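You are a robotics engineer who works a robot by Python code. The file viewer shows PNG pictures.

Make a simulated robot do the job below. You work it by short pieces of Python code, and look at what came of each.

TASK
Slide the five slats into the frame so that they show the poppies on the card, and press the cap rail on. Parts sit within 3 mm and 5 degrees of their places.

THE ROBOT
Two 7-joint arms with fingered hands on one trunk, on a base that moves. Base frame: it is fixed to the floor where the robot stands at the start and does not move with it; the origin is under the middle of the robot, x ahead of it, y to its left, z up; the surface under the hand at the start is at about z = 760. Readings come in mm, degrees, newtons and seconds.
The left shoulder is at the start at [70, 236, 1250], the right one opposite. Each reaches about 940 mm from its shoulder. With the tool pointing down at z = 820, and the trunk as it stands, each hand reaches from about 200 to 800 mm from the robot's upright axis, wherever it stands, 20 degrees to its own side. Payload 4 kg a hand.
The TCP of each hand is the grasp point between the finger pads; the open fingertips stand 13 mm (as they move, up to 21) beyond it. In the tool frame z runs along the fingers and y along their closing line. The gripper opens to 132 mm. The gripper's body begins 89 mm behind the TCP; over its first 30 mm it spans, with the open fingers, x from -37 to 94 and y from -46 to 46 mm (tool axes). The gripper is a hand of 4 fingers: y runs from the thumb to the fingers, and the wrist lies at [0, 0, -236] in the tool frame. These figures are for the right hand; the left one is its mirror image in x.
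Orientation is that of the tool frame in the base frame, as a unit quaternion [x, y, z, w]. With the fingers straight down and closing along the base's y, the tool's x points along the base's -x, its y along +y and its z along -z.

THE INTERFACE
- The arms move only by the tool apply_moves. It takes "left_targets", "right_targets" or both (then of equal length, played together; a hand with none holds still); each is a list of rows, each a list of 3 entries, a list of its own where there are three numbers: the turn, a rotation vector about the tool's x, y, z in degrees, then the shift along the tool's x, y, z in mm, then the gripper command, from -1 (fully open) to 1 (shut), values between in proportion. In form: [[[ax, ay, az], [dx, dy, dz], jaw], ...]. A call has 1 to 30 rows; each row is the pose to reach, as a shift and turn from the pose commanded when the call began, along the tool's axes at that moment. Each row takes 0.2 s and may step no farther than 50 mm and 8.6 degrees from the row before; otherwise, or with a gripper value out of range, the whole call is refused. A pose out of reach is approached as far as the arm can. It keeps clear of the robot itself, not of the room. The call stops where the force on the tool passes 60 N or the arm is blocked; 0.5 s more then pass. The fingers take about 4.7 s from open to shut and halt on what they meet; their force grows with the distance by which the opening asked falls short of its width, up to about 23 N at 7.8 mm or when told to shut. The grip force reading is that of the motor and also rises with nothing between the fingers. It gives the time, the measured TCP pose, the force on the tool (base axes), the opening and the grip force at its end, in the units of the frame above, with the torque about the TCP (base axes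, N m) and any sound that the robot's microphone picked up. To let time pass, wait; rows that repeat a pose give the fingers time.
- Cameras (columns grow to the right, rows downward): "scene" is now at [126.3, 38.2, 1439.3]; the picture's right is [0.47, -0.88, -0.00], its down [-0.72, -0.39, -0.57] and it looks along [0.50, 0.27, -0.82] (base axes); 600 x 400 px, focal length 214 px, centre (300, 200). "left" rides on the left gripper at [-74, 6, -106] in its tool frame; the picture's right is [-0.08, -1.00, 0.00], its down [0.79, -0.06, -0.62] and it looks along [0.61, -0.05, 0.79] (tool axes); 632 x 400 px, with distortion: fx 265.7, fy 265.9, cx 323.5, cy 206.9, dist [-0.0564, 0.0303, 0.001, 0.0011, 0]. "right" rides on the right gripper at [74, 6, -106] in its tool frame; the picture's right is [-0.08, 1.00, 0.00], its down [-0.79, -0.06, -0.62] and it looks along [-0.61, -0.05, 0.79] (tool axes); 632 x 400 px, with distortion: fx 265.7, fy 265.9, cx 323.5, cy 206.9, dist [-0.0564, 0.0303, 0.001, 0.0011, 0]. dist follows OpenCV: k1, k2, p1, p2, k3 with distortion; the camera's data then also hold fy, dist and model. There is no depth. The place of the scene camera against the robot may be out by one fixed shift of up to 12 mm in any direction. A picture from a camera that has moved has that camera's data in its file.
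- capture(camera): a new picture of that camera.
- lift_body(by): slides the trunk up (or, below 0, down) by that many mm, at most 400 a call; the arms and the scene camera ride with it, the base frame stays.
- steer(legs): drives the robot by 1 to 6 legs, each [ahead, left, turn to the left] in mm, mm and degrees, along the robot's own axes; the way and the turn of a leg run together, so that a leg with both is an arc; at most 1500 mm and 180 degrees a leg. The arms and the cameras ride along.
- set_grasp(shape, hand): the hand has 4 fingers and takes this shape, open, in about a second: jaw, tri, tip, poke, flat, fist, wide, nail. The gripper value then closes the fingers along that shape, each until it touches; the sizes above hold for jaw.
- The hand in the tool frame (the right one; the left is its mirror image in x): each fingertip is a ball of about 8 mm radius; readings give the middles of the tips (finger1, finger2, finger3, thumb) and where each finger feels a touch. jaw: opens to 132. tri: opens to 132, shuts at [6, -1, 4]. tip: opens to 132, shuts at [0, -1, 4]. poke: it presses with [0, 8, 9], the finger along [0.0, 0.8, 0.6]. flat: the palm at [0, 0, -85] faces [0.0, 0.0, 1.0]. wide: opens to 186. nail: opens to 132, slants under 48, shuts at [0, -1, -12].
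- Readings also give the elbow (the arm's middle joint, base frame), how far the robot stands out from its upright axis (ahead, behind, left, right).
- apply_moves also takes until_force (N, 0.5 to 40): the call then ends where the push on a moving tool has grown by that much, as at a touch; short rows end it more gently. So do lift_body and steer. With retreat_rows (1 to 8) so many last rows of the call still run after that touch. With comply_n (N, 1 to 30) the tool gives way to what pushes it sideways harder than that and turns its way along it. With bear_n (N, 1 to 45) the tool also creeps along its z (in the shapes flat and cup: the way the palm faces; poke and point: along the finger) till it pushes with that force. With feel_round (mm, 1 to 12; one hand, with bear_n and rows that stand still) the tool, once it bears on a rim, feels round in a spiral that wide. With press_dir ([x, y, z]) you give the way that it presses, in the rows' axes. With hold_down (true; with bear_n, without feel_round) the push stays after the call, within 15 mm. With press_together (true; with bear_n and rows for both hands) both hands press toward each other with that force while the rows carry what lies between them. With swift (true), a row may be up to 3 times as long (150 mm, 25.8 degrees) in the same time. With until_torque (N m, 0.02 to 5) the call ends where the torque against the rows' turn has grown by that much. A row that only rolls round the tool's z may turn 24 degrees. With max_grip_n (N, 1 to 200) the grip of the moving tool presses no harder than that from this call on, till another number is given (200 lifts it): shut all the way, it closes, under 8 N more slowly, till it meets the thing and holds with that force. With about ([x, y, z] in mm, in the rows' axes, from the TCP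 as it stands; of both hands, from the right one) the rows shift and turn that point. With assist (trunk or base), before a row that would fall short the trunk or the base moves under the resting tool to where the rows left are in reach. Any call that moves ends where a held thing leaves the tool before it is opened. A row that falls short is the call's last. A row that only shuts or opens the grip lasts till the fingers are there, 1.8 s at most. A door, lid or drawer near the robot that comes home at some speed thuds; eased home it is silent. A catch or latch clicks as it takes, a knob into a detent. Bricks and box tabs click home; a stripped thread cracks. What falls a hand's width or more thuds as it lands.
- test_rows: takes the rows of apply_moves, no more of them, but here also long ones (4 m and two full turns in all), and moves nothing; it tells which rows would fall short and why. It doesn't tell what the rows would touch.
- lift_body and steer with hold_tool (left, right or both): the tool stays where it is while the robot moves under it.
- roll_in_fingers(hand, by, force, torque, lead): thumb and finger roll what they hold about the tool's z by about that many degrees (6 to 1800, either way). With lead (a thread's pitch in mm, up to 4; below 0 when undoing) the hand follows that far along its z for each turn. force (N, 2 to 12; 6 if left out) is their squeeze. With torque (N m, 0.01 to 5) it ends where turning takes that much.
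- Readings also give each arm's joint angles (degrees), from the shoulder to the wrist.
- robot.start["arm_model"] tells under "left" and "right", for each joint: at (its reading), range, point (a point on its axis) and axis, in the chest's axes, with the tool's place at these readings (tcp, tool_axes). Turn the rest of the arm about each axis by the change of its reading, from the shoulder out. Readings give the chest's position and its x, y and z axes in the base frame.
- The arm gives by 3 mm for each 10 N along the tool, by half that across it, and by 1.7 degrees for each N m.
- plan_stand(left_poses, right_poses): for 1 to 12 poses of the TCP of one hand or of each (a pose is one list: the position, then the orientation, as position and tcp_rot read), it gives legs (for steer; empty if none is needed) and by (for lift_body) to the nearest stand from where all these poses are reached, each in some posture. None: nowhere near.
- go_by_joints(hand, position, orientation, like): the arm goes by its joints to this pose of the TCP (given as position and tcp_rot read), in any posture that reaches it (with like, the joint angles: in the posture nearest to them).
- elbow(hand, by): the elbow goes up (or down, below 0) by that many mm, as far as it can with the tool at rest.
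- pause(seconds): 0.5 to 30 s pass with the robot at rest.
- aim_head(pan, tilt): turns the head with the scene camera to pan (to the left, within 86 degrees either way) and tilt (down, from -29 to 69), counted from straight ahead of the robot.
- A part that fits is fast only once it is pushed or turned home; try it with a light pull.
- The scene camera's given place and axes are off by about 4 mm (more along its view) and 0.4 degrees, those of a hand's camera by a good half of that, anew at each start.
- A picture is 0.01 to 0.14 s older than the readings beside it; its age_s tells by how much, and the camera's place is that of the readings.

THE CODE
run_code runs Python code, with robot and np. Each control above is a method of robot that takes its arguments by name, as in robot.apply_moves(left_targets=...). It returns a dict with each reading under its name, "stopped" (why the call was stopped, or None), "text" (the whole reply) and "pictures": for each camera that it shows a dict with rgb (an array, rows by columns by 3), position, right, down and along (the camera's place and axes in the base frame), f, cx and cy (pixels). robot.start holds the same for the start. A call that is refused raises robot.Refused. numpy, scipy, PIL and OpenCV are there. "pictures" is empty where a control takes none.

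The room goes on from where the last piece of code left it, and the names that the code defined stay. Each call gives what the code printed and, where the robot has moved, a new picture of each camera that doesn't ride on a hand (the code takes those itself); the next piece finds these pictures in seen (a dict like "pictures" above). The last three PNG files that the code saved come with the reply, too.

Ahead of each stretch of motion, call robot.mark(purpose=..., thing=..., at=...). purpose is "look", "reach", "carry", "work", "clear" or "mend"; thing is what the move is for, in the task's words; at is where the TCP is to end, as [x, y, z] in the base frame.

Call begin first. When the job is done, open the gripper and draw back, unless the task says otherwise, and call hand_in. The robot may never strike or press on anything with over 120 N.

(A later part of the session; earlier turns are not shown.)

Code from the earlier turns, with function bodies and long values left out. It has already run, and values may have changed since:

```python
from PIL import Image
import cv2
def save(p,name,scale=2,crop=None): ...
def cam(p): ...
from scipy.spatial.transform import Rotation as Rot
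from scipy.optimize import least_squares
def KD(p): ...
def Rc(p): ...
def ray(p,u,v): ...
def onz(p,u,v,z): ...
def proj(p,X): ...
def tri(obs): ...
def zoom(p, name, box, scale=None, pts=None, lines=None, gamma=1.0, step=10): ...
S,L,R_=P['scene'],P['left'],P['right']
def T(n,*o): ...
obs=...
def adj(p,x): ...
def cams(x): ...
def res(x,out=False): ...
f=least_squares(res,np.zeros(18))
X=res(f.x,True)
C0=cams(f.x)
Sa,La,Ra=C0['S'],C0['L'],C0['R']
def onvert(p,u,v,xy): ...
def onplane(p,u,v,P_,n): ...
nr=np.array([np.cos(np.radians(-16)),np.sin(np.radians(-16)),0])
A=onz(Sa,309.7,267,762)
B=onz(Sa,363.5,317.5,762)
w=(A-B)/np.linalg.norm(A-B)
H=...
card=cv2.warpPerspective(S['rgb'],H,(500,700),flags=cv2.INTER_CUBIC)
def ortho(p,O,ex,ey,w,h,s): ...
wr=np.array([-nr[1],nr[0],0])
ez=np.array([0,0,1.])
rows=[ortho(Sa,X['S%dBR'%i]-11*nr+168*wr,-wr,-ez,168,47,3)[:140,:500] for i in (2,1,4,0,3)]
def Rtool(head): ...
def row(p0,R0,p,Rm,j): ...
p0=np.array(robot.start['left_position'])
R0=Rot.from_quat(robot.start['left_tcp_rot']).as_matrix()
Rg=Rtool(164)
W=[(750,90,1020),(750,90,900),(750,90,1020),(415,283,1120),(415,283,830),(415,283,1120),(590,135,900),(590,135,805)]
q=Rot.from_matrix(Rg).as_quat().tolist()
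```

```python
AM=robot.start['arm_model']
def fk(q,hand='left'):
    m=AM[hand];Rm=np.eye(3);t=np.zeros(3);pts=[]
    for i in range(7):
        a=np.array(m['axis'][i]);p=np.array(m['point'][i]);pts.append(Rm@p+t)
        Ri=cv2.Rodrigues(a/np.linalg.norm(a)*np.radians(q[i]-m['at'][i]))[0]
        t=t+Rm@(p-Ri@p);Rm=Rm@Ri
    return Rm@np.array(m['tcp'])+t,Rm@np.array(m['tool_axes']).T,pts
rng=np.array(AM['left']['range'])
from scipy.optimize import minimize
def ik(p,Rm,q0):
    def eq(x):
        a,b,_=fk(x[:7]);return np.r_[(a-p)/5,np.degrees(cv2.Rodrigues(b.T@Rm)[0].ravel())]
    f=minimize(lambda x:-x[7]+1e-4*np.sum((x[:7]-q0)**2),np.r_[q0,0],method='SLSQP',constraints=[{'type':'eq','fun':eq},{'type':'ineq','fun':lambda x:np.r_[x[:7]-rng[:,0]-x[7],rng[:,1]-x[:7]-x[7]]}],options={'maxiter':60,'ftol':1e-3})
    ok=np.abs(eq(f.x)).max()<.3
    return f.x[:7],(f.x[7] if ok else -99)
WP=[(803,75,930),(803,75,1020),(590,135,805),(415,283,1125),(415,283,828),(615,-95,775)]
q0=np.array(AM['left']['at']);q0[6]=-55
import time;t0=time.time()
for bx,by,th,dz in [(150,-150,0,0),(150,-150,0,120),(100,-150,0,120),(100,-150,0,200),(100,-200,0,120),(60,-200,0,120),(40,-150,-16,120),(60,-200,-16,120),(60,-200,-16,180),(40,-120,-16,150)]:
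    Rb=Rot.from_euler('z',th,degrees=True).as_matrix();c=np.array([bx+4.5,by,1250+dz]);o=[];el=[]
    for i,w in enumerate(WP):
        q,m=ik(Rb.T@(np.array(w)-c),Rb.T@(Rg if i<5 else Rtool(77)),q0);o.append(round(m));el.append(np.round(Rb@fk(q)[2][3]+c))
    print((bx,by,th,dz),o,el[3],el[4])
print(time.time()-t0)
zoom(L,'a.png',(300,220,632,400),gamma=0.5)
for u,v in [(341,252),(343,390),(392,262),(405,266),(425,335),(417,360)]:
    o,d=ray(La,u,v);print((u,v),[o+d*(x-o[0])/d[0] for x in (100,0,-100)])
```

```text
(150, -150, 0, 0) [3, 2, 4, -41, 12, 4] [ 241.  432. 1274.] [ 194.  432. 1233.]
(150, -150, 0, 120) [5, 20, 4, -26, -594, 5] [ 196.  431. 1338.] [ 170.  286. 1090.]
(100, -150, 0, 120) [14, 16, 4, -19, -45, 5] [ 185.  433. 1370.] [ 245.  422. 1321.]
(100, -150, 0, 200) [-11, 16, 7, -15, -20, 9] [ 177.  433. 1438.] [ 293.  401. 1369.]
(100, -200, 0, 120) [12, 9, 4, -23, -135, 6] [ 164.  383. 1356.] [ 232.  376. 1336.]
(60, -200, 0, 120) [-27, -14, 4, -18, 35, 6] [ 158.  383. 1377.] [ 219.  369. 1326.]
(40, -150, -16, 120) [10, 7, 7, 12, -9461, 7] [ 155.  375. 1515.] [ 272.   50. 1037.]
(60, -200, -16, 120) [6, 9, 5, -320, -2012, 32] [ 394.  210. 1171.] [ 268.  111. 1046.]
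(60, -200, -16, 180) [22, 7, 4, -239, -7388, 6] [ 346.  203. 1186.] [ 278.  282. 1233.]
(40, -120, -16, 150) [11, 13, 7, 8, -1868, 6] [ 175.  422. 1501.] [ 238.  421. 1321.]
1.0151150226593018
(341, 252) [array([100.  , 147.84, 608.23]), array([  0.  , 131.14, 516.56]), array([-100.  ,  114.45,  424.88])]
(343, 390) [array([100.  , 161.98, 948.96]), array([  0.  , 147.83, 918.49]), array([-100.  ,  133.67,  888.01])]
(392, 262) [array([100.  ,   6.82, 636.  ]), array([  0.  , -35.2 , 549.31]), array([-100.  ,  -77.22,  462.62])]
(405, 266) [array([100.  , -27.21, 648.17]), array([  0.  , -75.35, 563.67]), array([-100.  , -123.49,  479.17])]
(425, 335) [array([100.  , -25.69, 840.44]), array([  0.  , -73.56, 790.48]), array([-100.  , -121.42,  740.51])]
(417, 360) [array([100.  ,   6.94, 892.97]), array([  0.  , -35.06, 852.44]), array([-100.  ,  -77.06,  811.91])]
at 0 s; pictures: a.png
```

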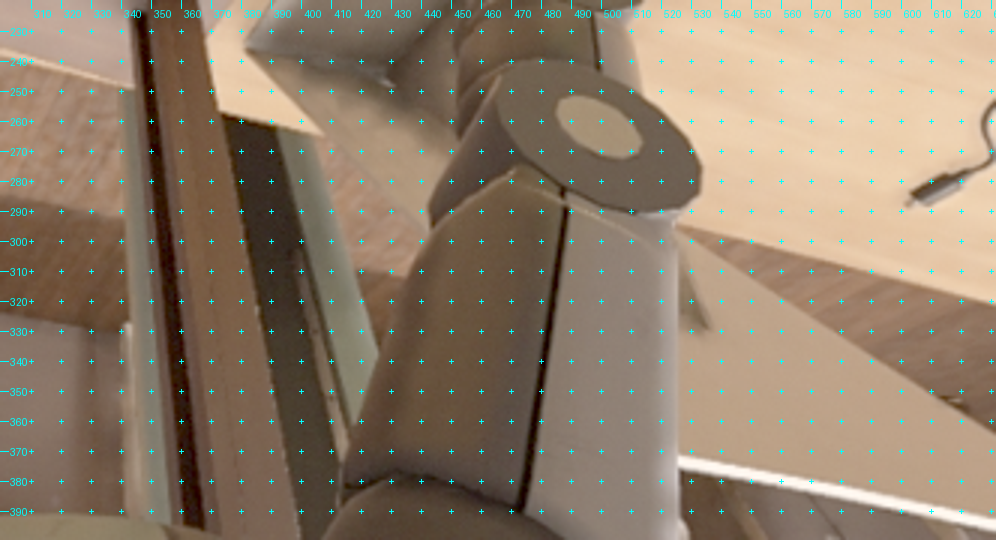

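```python
nf=np.array([np.cos(np.radians(-17.7)),np.sin(np.radians(-17.7)),0]);wf=np.array([-nf[1],nf[0],0])
def slatc(i): return np.array([584.9,108.7,819.5])+i*np.array([52.75,-15.1,30.3])
Fc=np.array([406.5,257.5,1042])
def cycle(i,k,off=27):
    g=slatc(i)-off*wr-13*ez; f_=Fc-off*wf
    zb=790+50*(k+1)-13
    return [g+70*ez,g,g+70*ez,np.r_[f_[:2]+60*nf[:2],1095],np.r_[f_[:2],1095],np.r_[f_[:2],zb],np.r_[f_[:2],zb+45],np.r_[f_[:2]+90*nf[:2],max(zb+60,900)]]
def trystand(bx,by,th,dz,seq,hand='left'):
    Rb=Rot.from_euler('z',th,degrees=True).as_matrix();c=np.array([bx,by,dz])
    p0=np.array(robot.start[hand+'_position']);R0=Rot.from_quat(robot.start[hand+'_tcp_rot']).as_matrix()
    rows=[row(p0,R0,Rb.T@(w-c),Rb.T@Rg,0.5) for i,k in seq for w in cycle(i,k,27 if hand=='left' else -27)]
    r=robot.test_rows(**{hand+'_targets':rows})
    print((bx,by,th,dz),seq,r['text'].split('\n')[0][:330]);return r
for st in [(83,-178,-16,200),(83,-178,-16,170),(145,-200,0,200),(145,-200,0,170),(120,-160,0,170),(120,-160,0,200),(100,-160,0,170),(140,-120,0,200)]:
    r=trystand(*st,[(3,0),(0,1)]);trystand(*st,[(4,2),(1,3),(2,4)])
print(r.keys())
zoom(S,'a.png',(200,180,340,320),gamma=0.45)
```

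```text
(83, -178, -16, 200) [(3, 0), (0, 1)] every row is in reach
(83, -178, -16, 200) [(4, 2), (1, 3), (2, 4)] every row is in reach
(83, -178, -16, 170) [(3, 0), (0, 1)] every row is in reach
(83, -178, -16, 170) [(4, 2), (1, 3), (2, 4)] every row is in reach
(145, -200, 0, 200) [(3, 0), (0, 1)] every row is in reach
(145, -200, 0, 200) [(4, 2), (1, 3), (2, 4)] every row is in reach
(145, -200, 0, 170) [(3, 0), (0, 1)] left hand would fall short: row 4, 5, 6, 12, 13, 14 (row 4: joint 3, 5 at its end (1 is at the shoulder); short by 26.0 mm and 0.0 degrees; another posture of the arm reaches the last pose; with assist the robot looks for a place from which the rows are in reach)
(145, -200, 0, 170) [(4, 2), (1, 3), (2, 4)] left hand would fall short: row 4, 5, 6, 12, 13, 14, 20, 21, 22, 23, 24 (row 4: joint 5 at its end (1 is at the shoulder); short by 29.0 mm and 0.0 degrees; another posture of the arm reaches the last pose; with assist the robot looks for a place from which the rows are in reach)
(120, -160, 0, 170) [(3, 0), (0, 1)] left hand would fall short: row 5, 6, 13, 14 (row 5: joint 3, 5 at its end (1 is at the shoulder); short by 41.0 mm and 0.0 degrees; another posture of the arm reaches the last pose; with assist the robot looks for a place from which the rows are in reach)
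(120, -160, 0, 170) [(4, 2), (1, 3), (2, 4)] left hand would fall short: row 5, 6, 13, 14, 21, 22, 24 (row 5: joint 3, 5 at its end (1 is at the shoulder); short by 41.0 mm and 0.0 degrees; another posture of the arm reaches the last pose; with assist the robot looks for a place from which the rows are in reach)
(120, -160, 0, 200) [(3, 0), (0, 1)] every row is in reach
(120, -160, 0, 200) [(4, 2), (1, 3), (2, 4)] every row is in reach
(100, -160, 0, 170) [(3, 0), (0, 1)] left hand would fall short: row 5, 13 (row 5: joint 3, 5 at its end (1 is at the shoulder); short by 25.0 mm and 0.0 degrees; another posture of the arm reaches the last pose; with assist the robot looks for a place from which the rows are in reach)
(100, -160, 0, 170) [(4, 2), (1, 3), (2, 4)] left hand would fall short: row 5, 13, 21, 22, 23 (row 5: joint 3, 5 at its end (1 is at the shoulder); short by 25.0 mm and 0.0 degrees; another posture of the arm reaches the last pose; with assist the robot looks for a place from which the rows are in reach)
(140, -120, 0, 200) [(3, 0), (0, 1)] left hand would fall short: row 5, 13 (row 5: joint 4, 5 at its end (1 is at the shoulder); short by 38.0 mm and 0.0 degrees; another posture of the arm reaches the last pose; with assist the robot looks for a place from which the rows are in reach)
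(140, -120, 0, 200) [(4, 2), (1, 3), (2, 4)] left hand would fall short: row 5, 13, 14, 21, 22, 23 (row 5: joint 4, 5 at its end (1 is at the shoulder); short by 38.0 mm and 0.0 degrees; another posture of the arm reaches the last pose; with assist the robot looks for a place from which the rows are in reach)
dict_keys(['stopped', 'text', 'left hand would fall short', 'left fingertips at the last pose, as now bent (base frame)', 'pictures'])
at 0 s; pictures: scene, a.png
```

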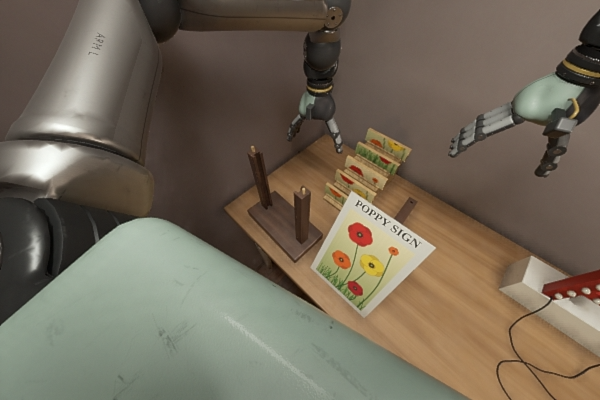

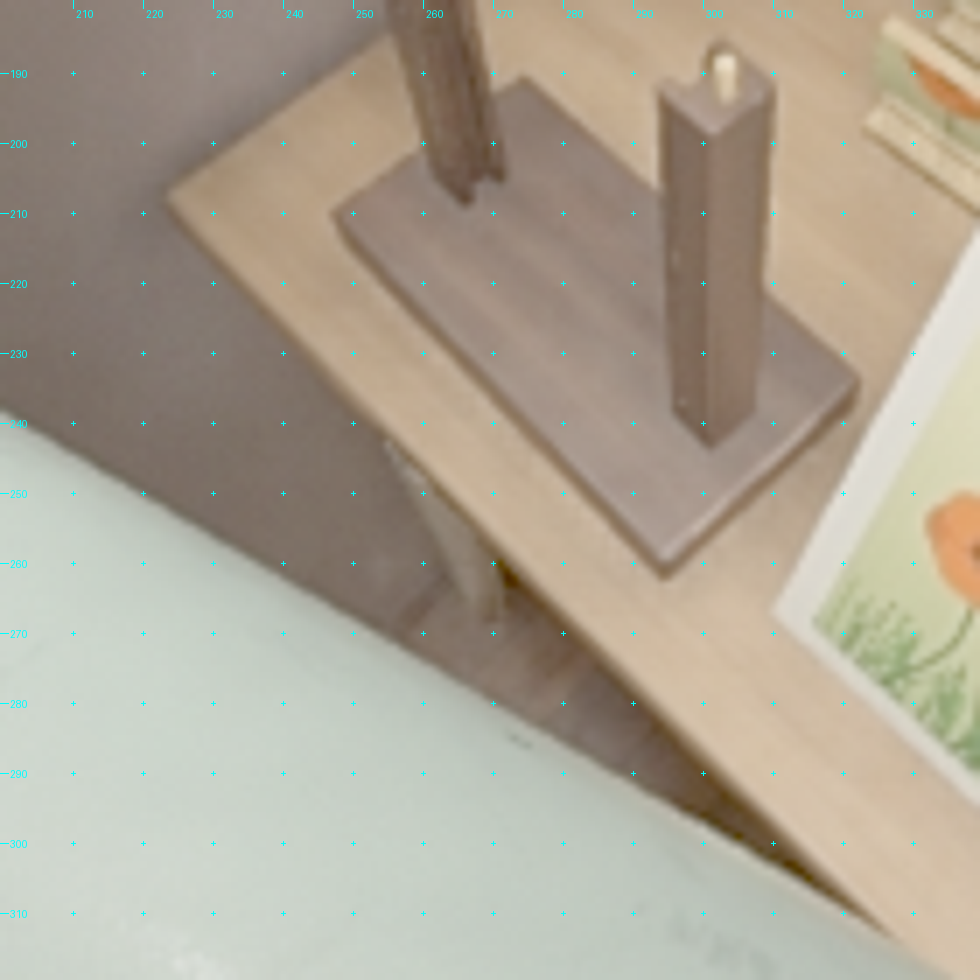

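```python
for st in [(60,-170,-16,195),(40,-160,-16,195),(20,-160,-16,195),(70,-140,-16,195),(70,-210,-16,195),(100,-170,-16,195),(70,-170,-16,150)]:
    trystand(*st,[(3,0),(0,1),(4,2)])
robot.mark(purpose='look',thing='room above the table',at=[584,236,1015])
r=robot.aim_head(pan=-10,tilt=18);print(r['text'][:200])
```

```text
(60, -170, -16, 195) [(3, 0), (0, 1), (4, 2)] every row is in reach
(40, -160, -16, 195) [(3, 0), (0, 1), (4, 2)] every row is in reach
(20, -160, -16, 195) [(3, 0), (0, 1), (4, 2)] left hand would fall short: row 18 (row 18: joint 3 at its end (1 is at the shoulder); short by 12.0 mm and 0.0 degrees; another posture of the arm reaches the last pose; with assist the robot looks for a place from which the rows are in reach)
(70, -140, -16, 195) [(3, 0), (0, 1), (4, 2)] every row is in reach
(70, -210, -16, 195) [(3, 0), (0, 1), (4, 2)] every row is in reach
(100, -170, -16, 195) [(3, 0), (0, 1), (4, 2)] every row is in reach
(70, -170, -16, 150) [(3, 0), (0, 1), (4, 2)] left hand would fall short: row 4, 5, 6, 20, 21, 22, 23, 24 (row 4: joint 5 at its end (1 is at the shoulder); short by 107.0 mm and 0.0 degrees; another posture of the arm reaches the last pose; with assist the robot looks for a place from which the rows are in reach)
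time: 1.4
left_position: [584.7, 235.9, 1014.7]
left_tcp_rot: [0.0, 1.0, 0.0, -0.001]
left_wrist_force: [-0.3, 0.2, -0.7]
left_moment: [-0.02, -0.01, -0.01]
left_gripper_width: 131.7
left_finger_force
at 1 s; pictures: scene
```

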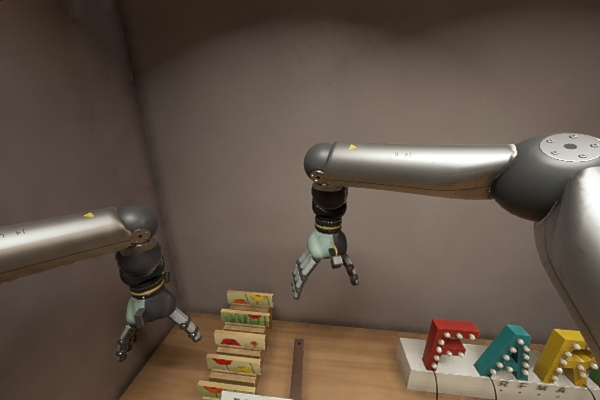

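```python
Sup=seen['scene']
PICS={}
def snap(name,c='left'):
    r=robot.capture(camera=c);p=dict(r['pictures'][c])
    if c!='scene' and c+'_position' in r:
        p['tcp']=np.array(r[c+'_position']);p['Rt']=Rot.from_quat(r[c+'_tcp_rot']).as_matrix()
    PICS[name]=p;return p
def show(r,h='left'):
    print('t',r.get('time'),'stop',r['stopped'],'pos',r[h+'_position'],'q',r[h+'_tcp_rot'],'F',r[h+'_wrist_force'],'M',r[h+'_moment'],'w',r[h+'_gripper_width'],'gf',r[h+'_finger_force'])
    print('  joints',r[h+'_joint angles'],'elbow',r[h+'_elbow'],'chest',r['chest position'])
    for l in r['text'].split('\n'):
        if not any(l.startswith(k) for k in ['time','left_pos','left_tcp','left_wrist','left_mom','left_grip','left_finger_f','left_shape','left_fingertips','left_joint','left_elbow','right_','trunk','robot x','stands','chest','head']): print('  >',l)
robot.mark(purpose='reach',thing='slats in the rack',at=[584,236,1210])
r=robot.lift_body(by=195);show(r)
r=robot.aim_head(pan=20,tilt=58)
p=snap('L1');print(p.keys());save(p,'a.png');save(snap('R1','right'),'b.png');snap('S1','scene')
```

```text
t 4.3 stop None pos [584.3, 237.1, 1208.8] q [0.0, 1.0, 0.0, -0.001] F [-0.3, -0.7, -0.2] M [0.0, 0.02, 0.02] w 131.7 gf 0.1
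  joints [112.3, 35.1, -111.6, 88.6, -82.0, 18.2, -128.7] elbow [350.9, 415.8, 1550.1] chest [6.7, 1.6, 1445.1]
dict_keys(['position', 'right', 'down', 'along', 'f', 'cx', 'cy', 'fy', 'dist', 'model', 'age_s', 'rgb'])
at 6 s; pictures: scene, a.png, b.png
```

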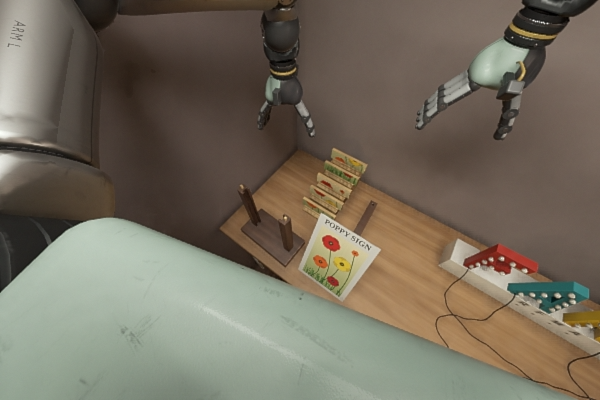

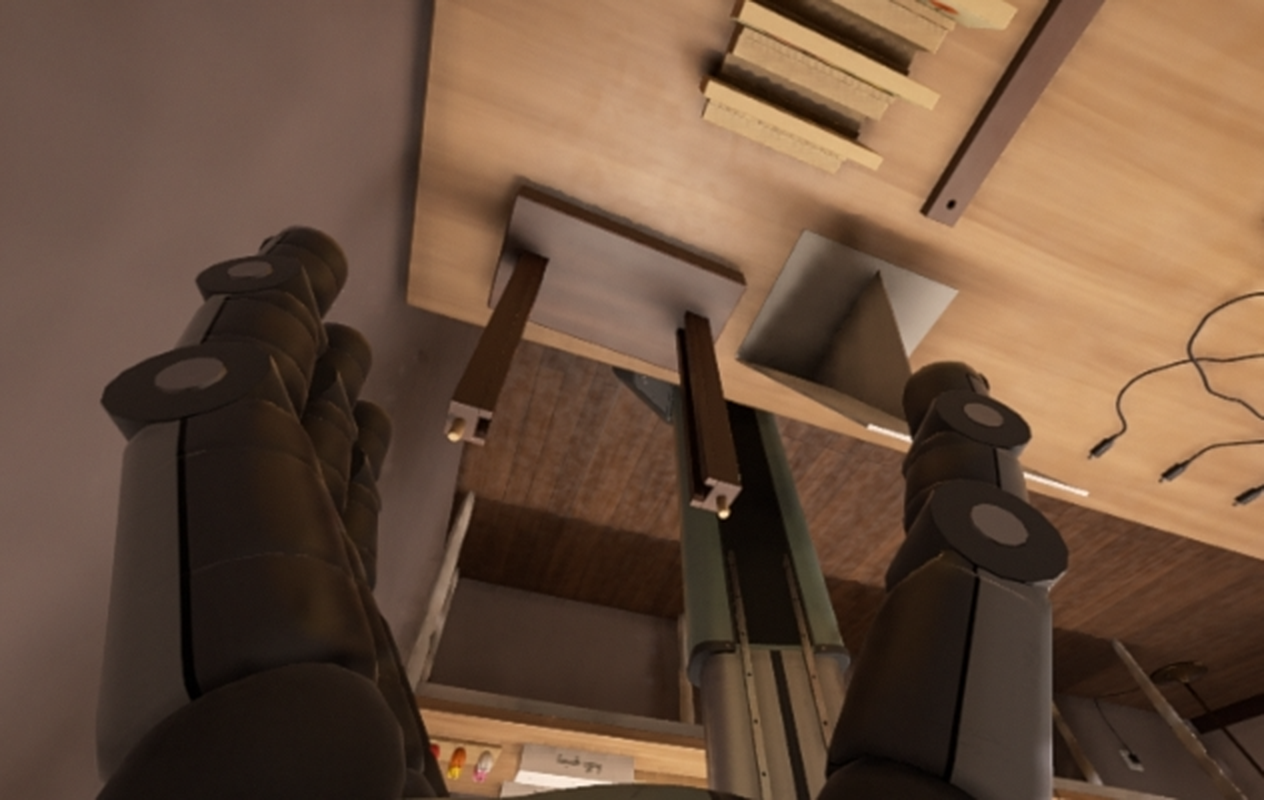

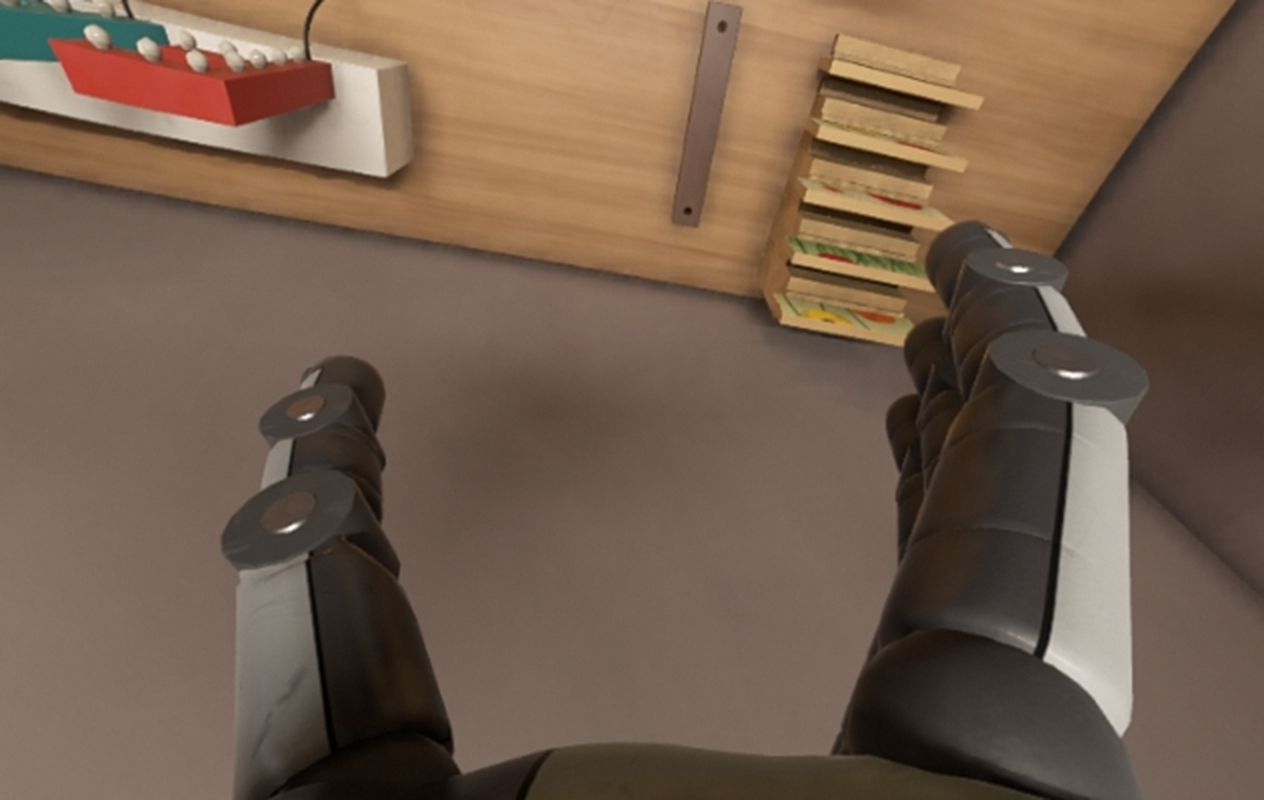

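```python
PICS['L0']=dict(L);PICS['R0']=dict(R_);PICS['S0']=dict(S);PICS['Sup']=dict(Sup)
robot.mark(purpose='reach',thing='slats in the rack',at=[696,-108,1209])
r=robot.steer(legs=[[94,-163,-16]]);show(r);print(r['robot x, y, heading'],r['right_position'])
save(snap('L2'),'a.png');save(snap('R2','right'),'b.png');snap('S2','scene')
zoom(PICS['L1'],'c.png',(210,180,380,270),gamma=0.7)
```

```text
t 7.9 stop None pos [697.0, -108.4, 1209.3] q [0.139, 0.99, 0.001, -0.002] F [0.5, 0.1, 0.0] M [0.05, 0.03, -0.02] w 131.7 gf 0.0
  joints [112.3, 35.1, -111.6, 88.7, -82.1, 18.2, -128.6] elbow [524.1, 123.9, 1552.4] chest [76.7, -177.9, 1445.9]
[70.8, -176.8, -15.9] [581.4, -483.7, 1331.0]
at 8 s; pictures: scene, a.png, b.png, c.png
```

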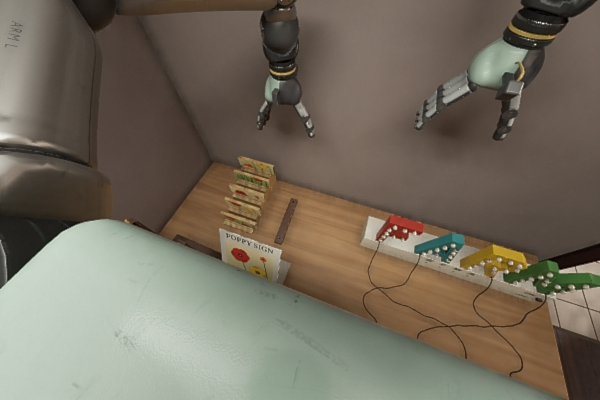

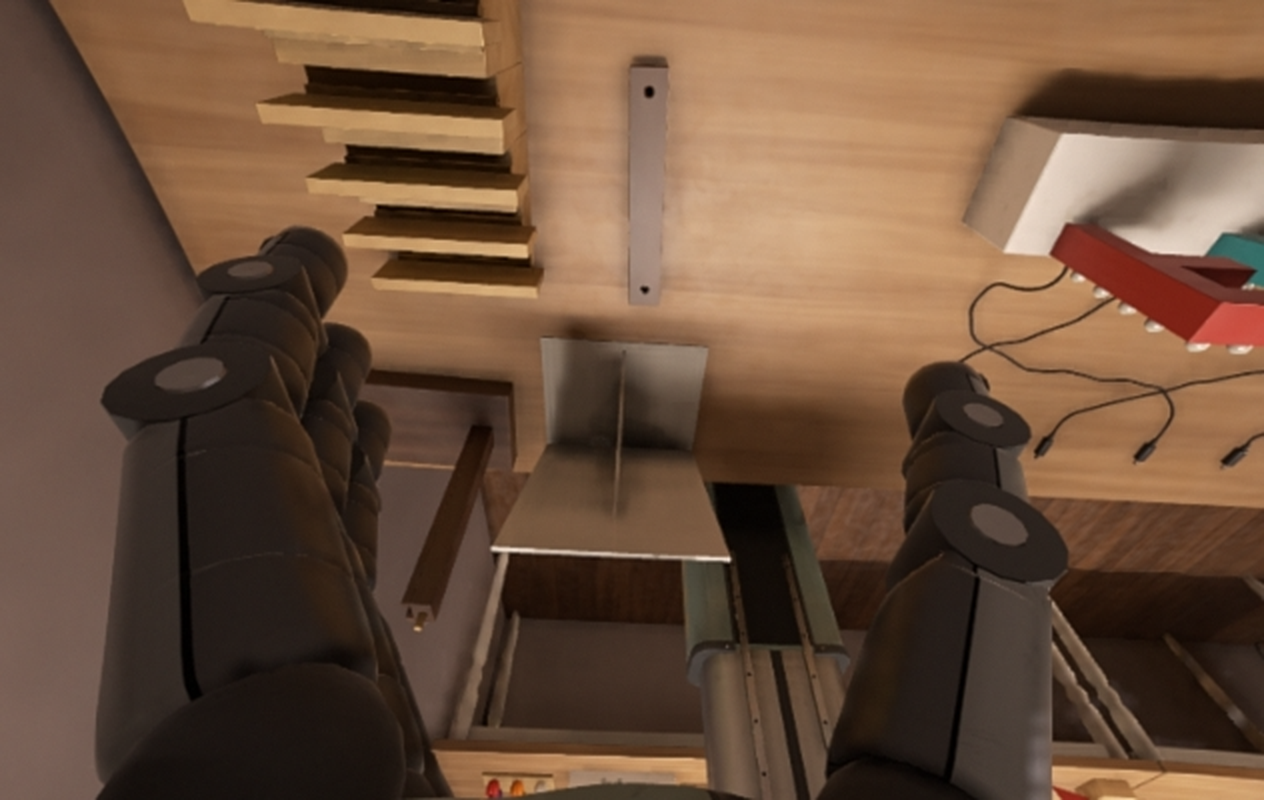

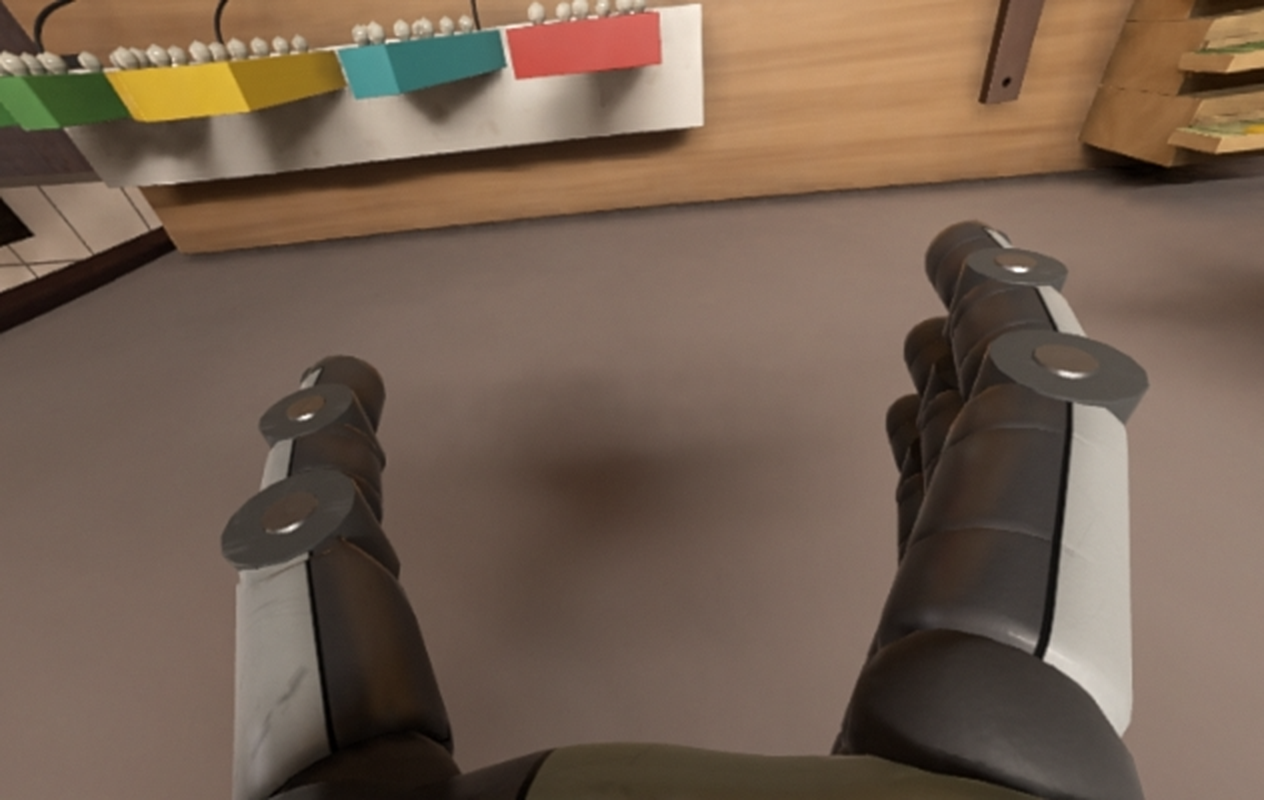

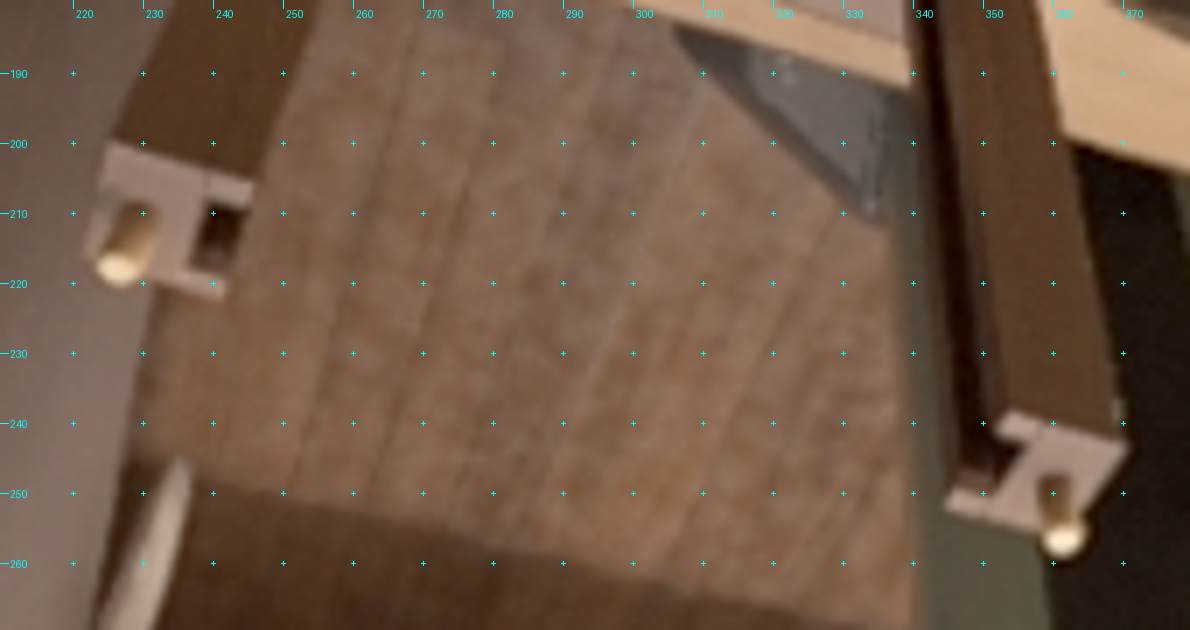

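```python
zoom(PICS['L2'],'a.png',(80,0,345,160),scale=5)
zoom(PICS['L2'],'b.png',(175,175,300,325),gamma=0.6)
zoom(PICS['L1'],'c.png',(235,0,520,190),scale=5,gamma=0.8)
```

```text
at 8 s; pictures: a.png, b.png, c.png
```

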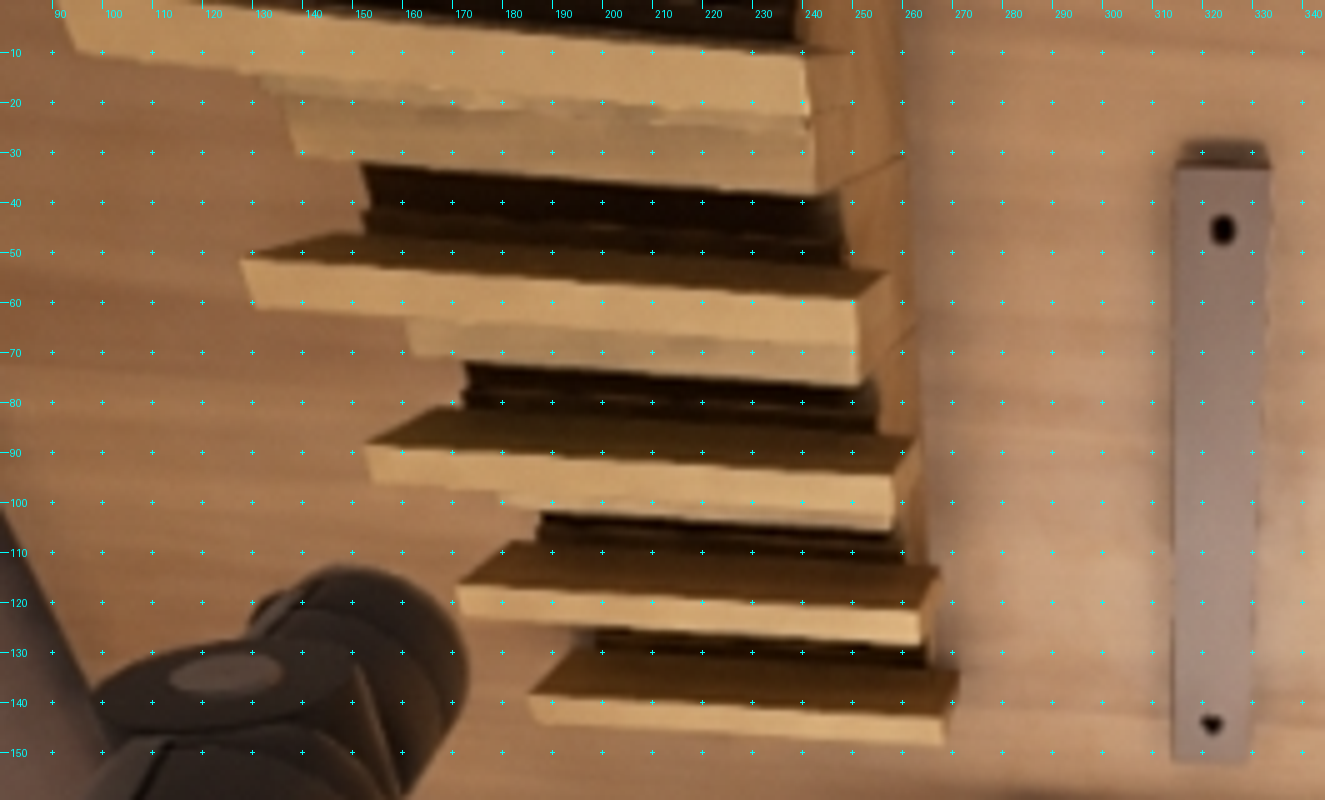

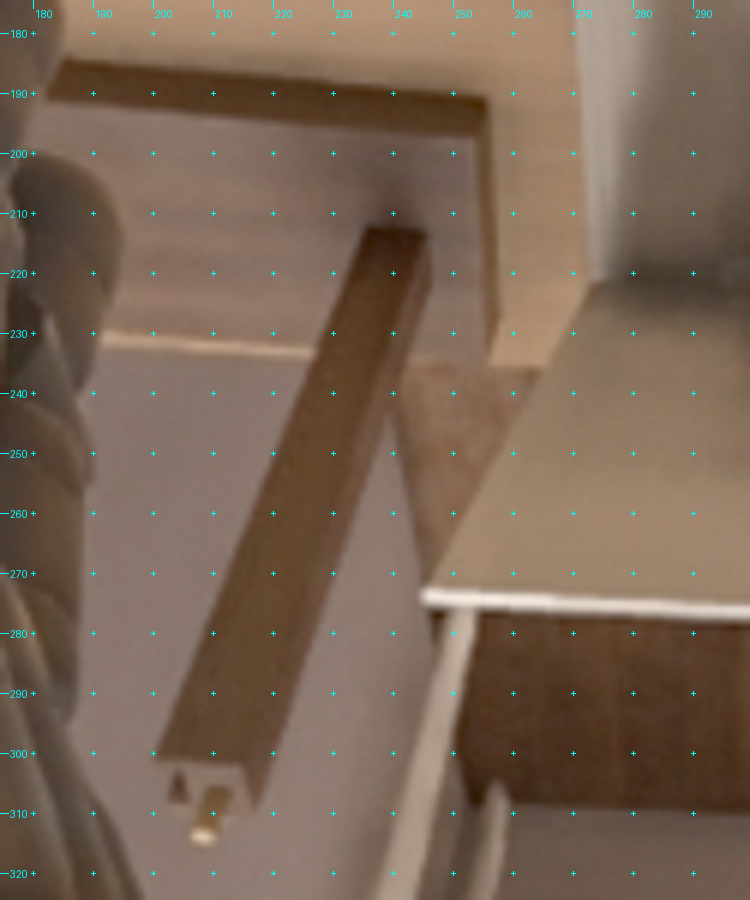

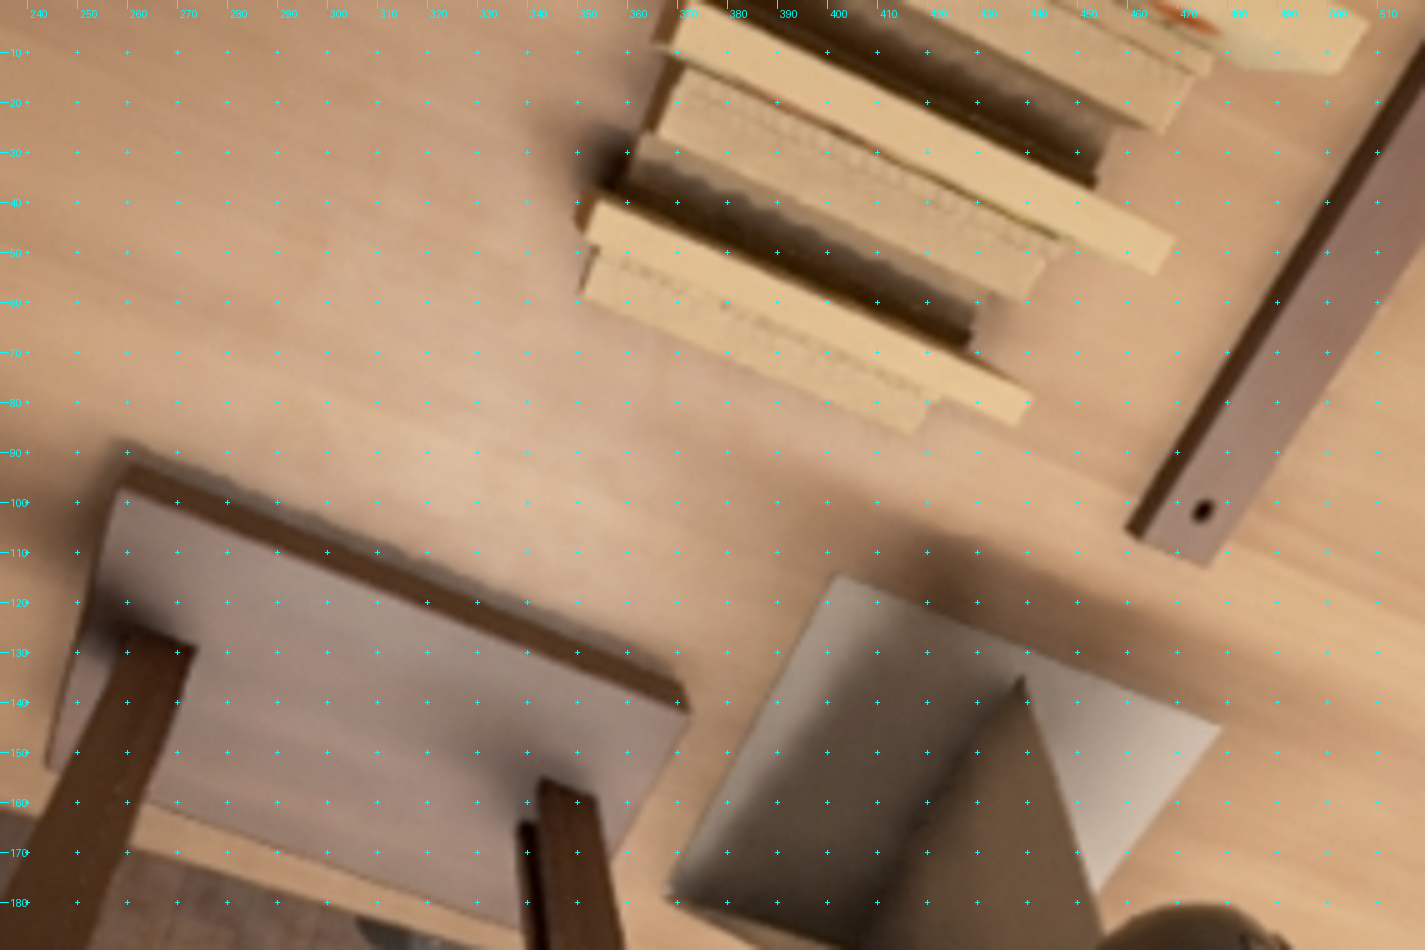

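```python
PAR=dict(Ls=169,Ts=12,Hs=50,sz=819.5,sdz=30,sh=-16,fx=406.5,fy=257.5,fh=-17.7,zb=790,zt=1042,a=77,b=105,c=14,g=7,d=86,bl=123,bd=63,e=94,ph=14,z0=760,cx=615,cy=-95,ch=-12.8,cz=776,cl=112,cw=15,ce=94)
for i in range(5): PAR['sx%d'%i],PAR['sy%d'%i]=slatc(i)[:2];PAR['sh%d'%i]=0.
def hv(h): return np.array([np.cos(np.radians(h)),np.sin(np.radians(h)),0]),np.array([-np.sin(np.radians(h)),np.cos(np.radians(h)),0])
SG={'B':1,'F':-1,'L':1,'R':-1,'0':0}
def mp(m,k):
    t=k.split()
    if t[0][0]=='S':   # 'S3 BL t'
        i=int(t[0][1]);n,w=hv(m['sh']+m['sh%d'%i])
        return np.array([m['sx%d'%i],m['sy%d'%i],m['sz']+i*m['sdz']-(m['Hs'] if t[2]=='b' else 0)])+SG[t[1][0]]*n*m['Ts']/2+SG[t[1][1]]*w*m['Ls']/2
    if t[0]=='F':      # 'F BL c a zt'
        n,w=hv(m['fh']);z=m['zt']+m['ph'] if t[4]=='zp' else m[t[4]]
        return np.array([m['fx'],m['fy'],z])+SG[t[1][0]]*n*m[t[2]]+SG[t[1][1]]*w*m[t[3]]
    if t[0]=='C':      # 'C BL cl cz'
        n,w=hv(m['ch']);return np.array([m['cx'],m['cy'],m[t[3]]])+SG[t[1][0]]*n*m[t[2]]+SG[t[1][1]]*w*m['cw']
OB={'L0':{'S0 FL t':(367.5,73),'S0 BL t':(372.5,61.5),'S0 BR t':(501.5,119),'S0 FR t':(495.5,127.5),'S1 FL t':(401.5,14),'S1 BR t':(562.5,75.5),'S1 FR t':(552.5,87.5),'S1 FL b':(390,12.5),'C F0 ce cz':(538.3,144.3),'C FL cl cz':(519.5,152.5),'C FR cl cz':(537,158.7),'C FL cl z0':(512.5,147.3),
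 'F BL bd bl zb':(229,141),'F BR bd bl zb':(391.7,197),'F FL bd bl zb':(215,210),'F BL c a zb':(254.3,181.7),'F BR c b zb':(365,217.7),'F BR c a zb':(350,213),'F FR g a zb':(344,223),'F BR bd bl z0':(387.5,184)},
'R0':{'S0 FL t':(561,66),'S0 BL t':(555.5,74.5),'S0 BR t':(452.5,49.5),'S0 FR t':(455.3,40.3),'S1 FL t':(547.5,110),'S1 BL t':(543,118),'S1 BR t':(442.5,95.5),'S1 FR t':(445.5,87.5),'S2 BR t':(433,139.5),'S3 BR t':(423.7,182),'S4 BR t':(414.3,222.7),'C F0 ce cz':(376,16.3),'C B0 ce cz':(350,137),'C BL cl cz':(356.7,147.2),'C BR cl cz':(339.3,144.8)},
'L1':{'S0 FL t':(351.5,47.3),'S0 BL t':(354,39),'S0 BR t':(441.6,79.2),'S0 FR t':(438,85),'S1 BR t':(469.8,47.2),'S1 FR t':(465.7,54.7),'S2 BR t':(508.8,4.8),'S2 FR t':(502,14.5),'C F0 ce cz':(475.2,101.7),'C FL cl cz':(462.5,108),'C FR cl cz':(476,113),'C FL cl z0':(459.3,105.3),
 'F BL bd bl zb':(258.3,97),'F BR bd bl zb':(372.7,142.3),'F FL bd bl zb':(244,153),'F BL c a zb':(274,129),'F BR c b zb':(353.7,158.8),'F BR c a zb':(342.5,154.8),'F BR bd bl z0':(370.5,136),
 'F BL c b zt':(224.8,199.4),'F BL c a zt':(245.9,205.5),'F FL c a zt':(241.3,222.7),'F BL g d zt':(239,208.2),'F FL g d zt':(236.3,217.3),'F BR c a zt':(353.3,237.8),'F BR c b zt':(370.9,242.7),'F FR c a zt':(344.3,251.8),'F BR g d zt':(356.5,243),'F FR g d zt':(351.7,249.8),'F 0L c e zp':(226.3,217.7),'F 0R c e zp':(361.4,256.7)},
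'L2':{'S4 FL t':(94.7,9.6),'S4 BR t':(240.2,10.6),'S4 FR t':(241.8,23),'S3 BL t':(127.5,51.2),'S3 FL t':(130.3,60.9),'S3 BR t':(250.7,59.3),'S3 FR t':(251.4,68.8),'S3 BR b':(257.3,53.5),'S2 BL t':(152.7,88.2),'S2 FL t':(154.2,95.7),'S2 BR t':(258,94.6),'S2 BR b':(263.3,86.8),'S1 BL t':(171,116.3),'S1 FL t':(172.2,122.6),'S1 BR t':(263.4,121.7),'S1 FR t':(263.7,128.3),'S1 BR b':(267.7,112.8),'S0 BL t':(185.4,138.3),'S0 FL t':(186.6,143.6),'S0 BR t':(268,143),'S0 FR t':(268.3,148.5),'S0 BR b':(271.5,133.7),
 'C F0 ce cz':(322,144.3),'C B0 ce cz':(324.2,45.4),'C BL cl cz':(314.6,32.7),'C BR cl cz':(333.7,33.5),'C FL cl cz':(314,151.5),'C FR cl cz':(329.3,152),
 'F BR bd bl zb':(253.5,197.3),'F BR bd bl z0':(255.7,190.7),'F BR c b zb':(245.3,212.7),'F BR c a zb':(235.5,212),'F BR c a zt':(200.2,301),'F BR c b zt':(214.7,301.7),'F FR c b zt':(216.6,310.5),'F 0R c e zp':(208.3,313.8)}}
MT={'L':np.zeros(6),'R':np.zeros(6)};DV={}
def adjc(p,x):
    q=dict(p);R0=Rc(p);Rm=R0@cv2.Rodrigues(np.radians(x[3:6]))[0]
    q['position']=np.array(p['position'])+R0@x[:3];q['right'],q['down'],q['along']=Rm.T;return q
def CP(n,dv=True): return adjc(PICS[n],MT[n[0]]+(DV.get(n,0) if dv else 0))
EO={}  # edge observations: pic -> list of (keyA,keyB,uv array,weight)
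def bundle():
    keys=list(PAR);names=sorted(set(OB)|set(EO))
    x0=np.r_[[PAR[k] for k in keys],MT['L'],MT['R'],np.concatenate([DV.get(n,np.zeros(6)) for n in names])]
    nk=len(keys)
    UD={n:[np.c_[cv2.undistortPoints(uv.reshape(-1,1,2),*KD(PICS[n]))[:,0],np.ones(len(uv))] for a,b,uv,w in EO[n]] for n in EO}
    def rs(x,rep=False):
        m=dict(zip(keys,x));mt={'L':x[nk:nk+6],'R':x[nk+6:nk+12]};r=[]
        for j,n in enumerate(names):
            dv=x[nk+12+6*j:nk+18+6*j];c=adjc(PICS[n],mt[n[0]]+dv)
            if n in OB:
                e=proj(c,[mp(m,k) for k in OB[n]])-np.array(list(OB[n].values()));r.append(e.ravel()/0.4)
                if rep: print(n,'rms',np.sqrt((e**2).mean()).round(2),'dv',dv,[(k,v.round(1)) for k,v in zip(OB[n],e) if abs(v).max()>1])
            if n in EO:
                Rm=Rc(c);ee=[]
                for (a,b,uv,w),ud in zip(EO[n],UD[n]):
                    l=np.cross((mp(m,a)-c['position'])@Rm,(mp(m,b)-c['position'])@Rm);e=ud@l/np.hypot(l[0],l[1])*c['f'];r.append(e*w/np.sqrt(len(e)));ee.append(e.mean())
                if rep: print(n,'edges',np.array(ee),'dv',dv)
            r.append(dv/np.array([.5,.5,.5,.08,.08,.08]))
        for k in mt: r.append(mt[k]/np.array([1.5,1.5,2,.25,.25,.25]))
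        r.append([m['sh%d'%i]/.3 for i in range(5)]+[(m['e']-m['ce'])/.2])
        return np.concatenate(r)
    f=least_squares(rs,x0,loss='soft_l1',f_scale=2,max_nfev=25);rs(f.x,True)
    sd=np.sqrt(np.diag(np.linalg.pinv(f.jac.T@f.jac)))
    PAR.update(zip(keys,f.x));MT['L']=f.x[nk:nk+6];MT['R']=f.x[nk+6:nk+12]
    for j,n in enumerate(names): DV[n]=f.x[nk+12+6*j:nk+18+6*j]
    print(', '.join('%s %.2f(%.1f)'%(k,PAR[k],s) for k,s in zip(keys,sd)));print(MT,sd[nk:nk+6])
bundle()
```

```text
L0 rms 0.4 dv [ 0.36 -0.34  0.45  0.01  0.   -0.04] [('F BR bd bl zb', array([0.1, 1.1])), ('F FL bd bl zb', array([-0.2,  1.1])), ('F BR bd bl z0', array([-0.2,  1.1]))]
L1 rms 0.3 dv [-0.15  0.2  -0.48 -0.01  0.06  0.  ] []
L2 rms 0.29 dv [-0.05  0.19  0.11 -0.01 -0.03  0.03] [('F BR bd bl z0', array([-0.1, -1. ]))]
R0 rms 0.26 dv [ 0.09  0.06  0.02 -0.03  0.02  0.02] []
Ls 164.84(0.4), Ts 11.19(0.2), Hs 47.01(1.1), sz 822.12(1.8), sdz 30.11(0.2), sh -15.41(0.2), fx 406.08(1.6), fy 252.32(1.4), fh -17.68(0.2), zb 796.82(2.1), zt 1048.31(1.7), a 75.83(0.3), b 102.24(0.4), c 14.70(0.3), g 8.12(0.4), d 83.51(0.4), bl 121.78(0.5), bd 63.43(0.5), e 93.74(0.3), ph 15.48(0.5), z0 761.48(2.1), cx 616.88(1.6), cy -94.03(1.3), ch -12.59(0.2), cz 778.27(1.9), cl 112.06(0.4), cw 16.39(0.3), ce 93.74(0.3), sx0 585.27(1.5), sy0 107.88(1.3), sh0 -0.08(0.2), sx1 637.94(1.5), sy1 93.26(1.4), sh1 0.10(0.2), sx2 690.99(1.6), sy2 78.59(1.4), sh2 -0.08(0.2), sx3 743.66(1.6), sy3 64.20(1.4), sh3 0.13(0.2), sx4 796.71(1.6), sy4 49.64(1.5), sh4 -0.06(0.2)
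{'L': array([ 1.31,  0.58,  1.37, -0.03,  0.26, -0.12]), 'R': array([ 0.83,  0.59,  0.32, -0.3 ,  0.19,  0.19])} [1.38 1.33 1.63 0.11 0.1  0.11]
at 8 s; pictures: none, as the robot has not moved
```

```python
LAST=r
def pose(r=None):
    r=r or LAST;return np.array(r['left_position']),Rot.from_quat(r['left_tcp_rot']).as_matrix()
def jw(w): return 1-w/66.
def path(p0,pts,rad=40):
    Q=[np.array(p0,float)]+[np.array(p,float) for p in pts];out=[Q[0]]
    for i in range(1,len(Q)-1):
        a,b,c=Q[i-1],Q[i],Q[i+1];r_=rad[i-1] if hasattr(rad,'__len__') else rad
        d=min(r_,np.linalg.norm(b-a)*(0.5 if i>1 else .95),np.linalg.norm(c-b)*(0.5 if i<len(Q)-2 else .95))
        A=b+(a-b)/np.linalg.norm(a-b)*d;C=b+(c-b)/np.linalg.norm(c-b)*d
        out+=[(1-t)**2*A+2*t*(1-t)*b+t*t*C for t in np.linspace(0,1,12)]
    out.append(Q[-1]);out=np.array(out)
    return out,np.r_[0,np.cumsum(np.linalg.norm(np.diff(out,axis=0),axis=1)+1e-9)]
def mkrows(pts,Rm,j,v=40,rad=40,n=None,rw=(0,1),start=None):
    p0,R0=start or pose();C,s=path(p0,pts,rad)
    rv=Rot.from_matrix(R0.T@Rm).as_rotvec() if Rm is not None else np.zeros(3)
    for N in ([n] if n else range(1,31)):
        w=np.minimum(1,np.minimum(np.arange(N)+.6,N-np.arange(N)-.4)/2.6);u=np.cumsum(w)/w.sum()
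        ur=np.clip((u-rw[0])/(rw[1]-rw[0]),0,1)
        if np.diff(np.r_[0,u]).max()*s[-1]<=v and np.diff(np.r_[0,ur]).max()*np.degrees(np.linalg.norm(rv))<=8.2: break
    return [[np.degrees(rv*b).tolist(),(R0.T@(np.array([np.interp(a*s[-1],s,C[:,k]) for k in range(3)])-p0)).tolist(),float(j(a) if callable(j) else j)] for a,b in zip(u,ur)]
def go(pts,Rm,j,v=40,rad=40,n=None,rw=(0,1),hold=0,test=True,**kw):
    global LAST
    rows=mkrows(pts,Rm,j,v,rad,n,rw);rows+=[rows[-1]]*hold
    if test:
        t=robot.test_rows(left_targets=rows)['text']
        if 'every row is in reach' not in t: print('NOT RUN',t);return None
    LAST=robot.apply_moves(left_targets=rows,**kw);print(len(rows),'rows; aim',np.array(pts[-1]));show(LAST);return LAST
def snap(name,c='left'):
    p=dict(robot.capture(camera=c)['pictures'][c])
    if c=='left': p['tcp'],p['Rt']=pose();p['tips']=LAST['left_fingertips']
    PICS[name]=p;return p
nr,wr=hv(PAR['sh']);Rr=Rtool(180+PAR['sh']);OFF=27
g=mp(PAR,'S3 00 t')-OFF*wr
robot.mark(purpose='reach',thing='bottom slat (grass)',at=(g-14*ez).tolist())
go([g+130*ez,g+60*ez],Rr,jw(30),n=17,rw=(0,.85))
print(LAST['left_fingertips'])
save(snap('L3'),'a.png');zoom(snap('S3','scene'),'b.png',(200,90,320,240));zoom(snap('R3','right'),'c.png',(480,0,632,150))
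```

```text
17 rows; aim [736.49  38.17 972.44]
t 12.4 stop None pos [736.1, 38.8, 972.8] q [-0.607, 0.795, -0.003, 0.0] F [-0.9, -0.6, -0.4] M [0.03, 0.04, 0.0] w 29.9 gf 0.0
  joints [88.3, 44.9, -118.9, 73.3, -60.1, 7.0, -58.8] elbow [517.5, 177.9, 1424.6] chest [76.2, -174.3, 1445.9]
  > left joints allow a turn about the tool's z of: [120.0, -240.0]
[[-23.1, 22.9, 4.9], [-0.6, 23.4, 5.1], [23.1, 23.4, 4.9], [-0.1, -24.9, 3.9]]
at 12 s; pictures: scene, a.png, b.png, c.png
```

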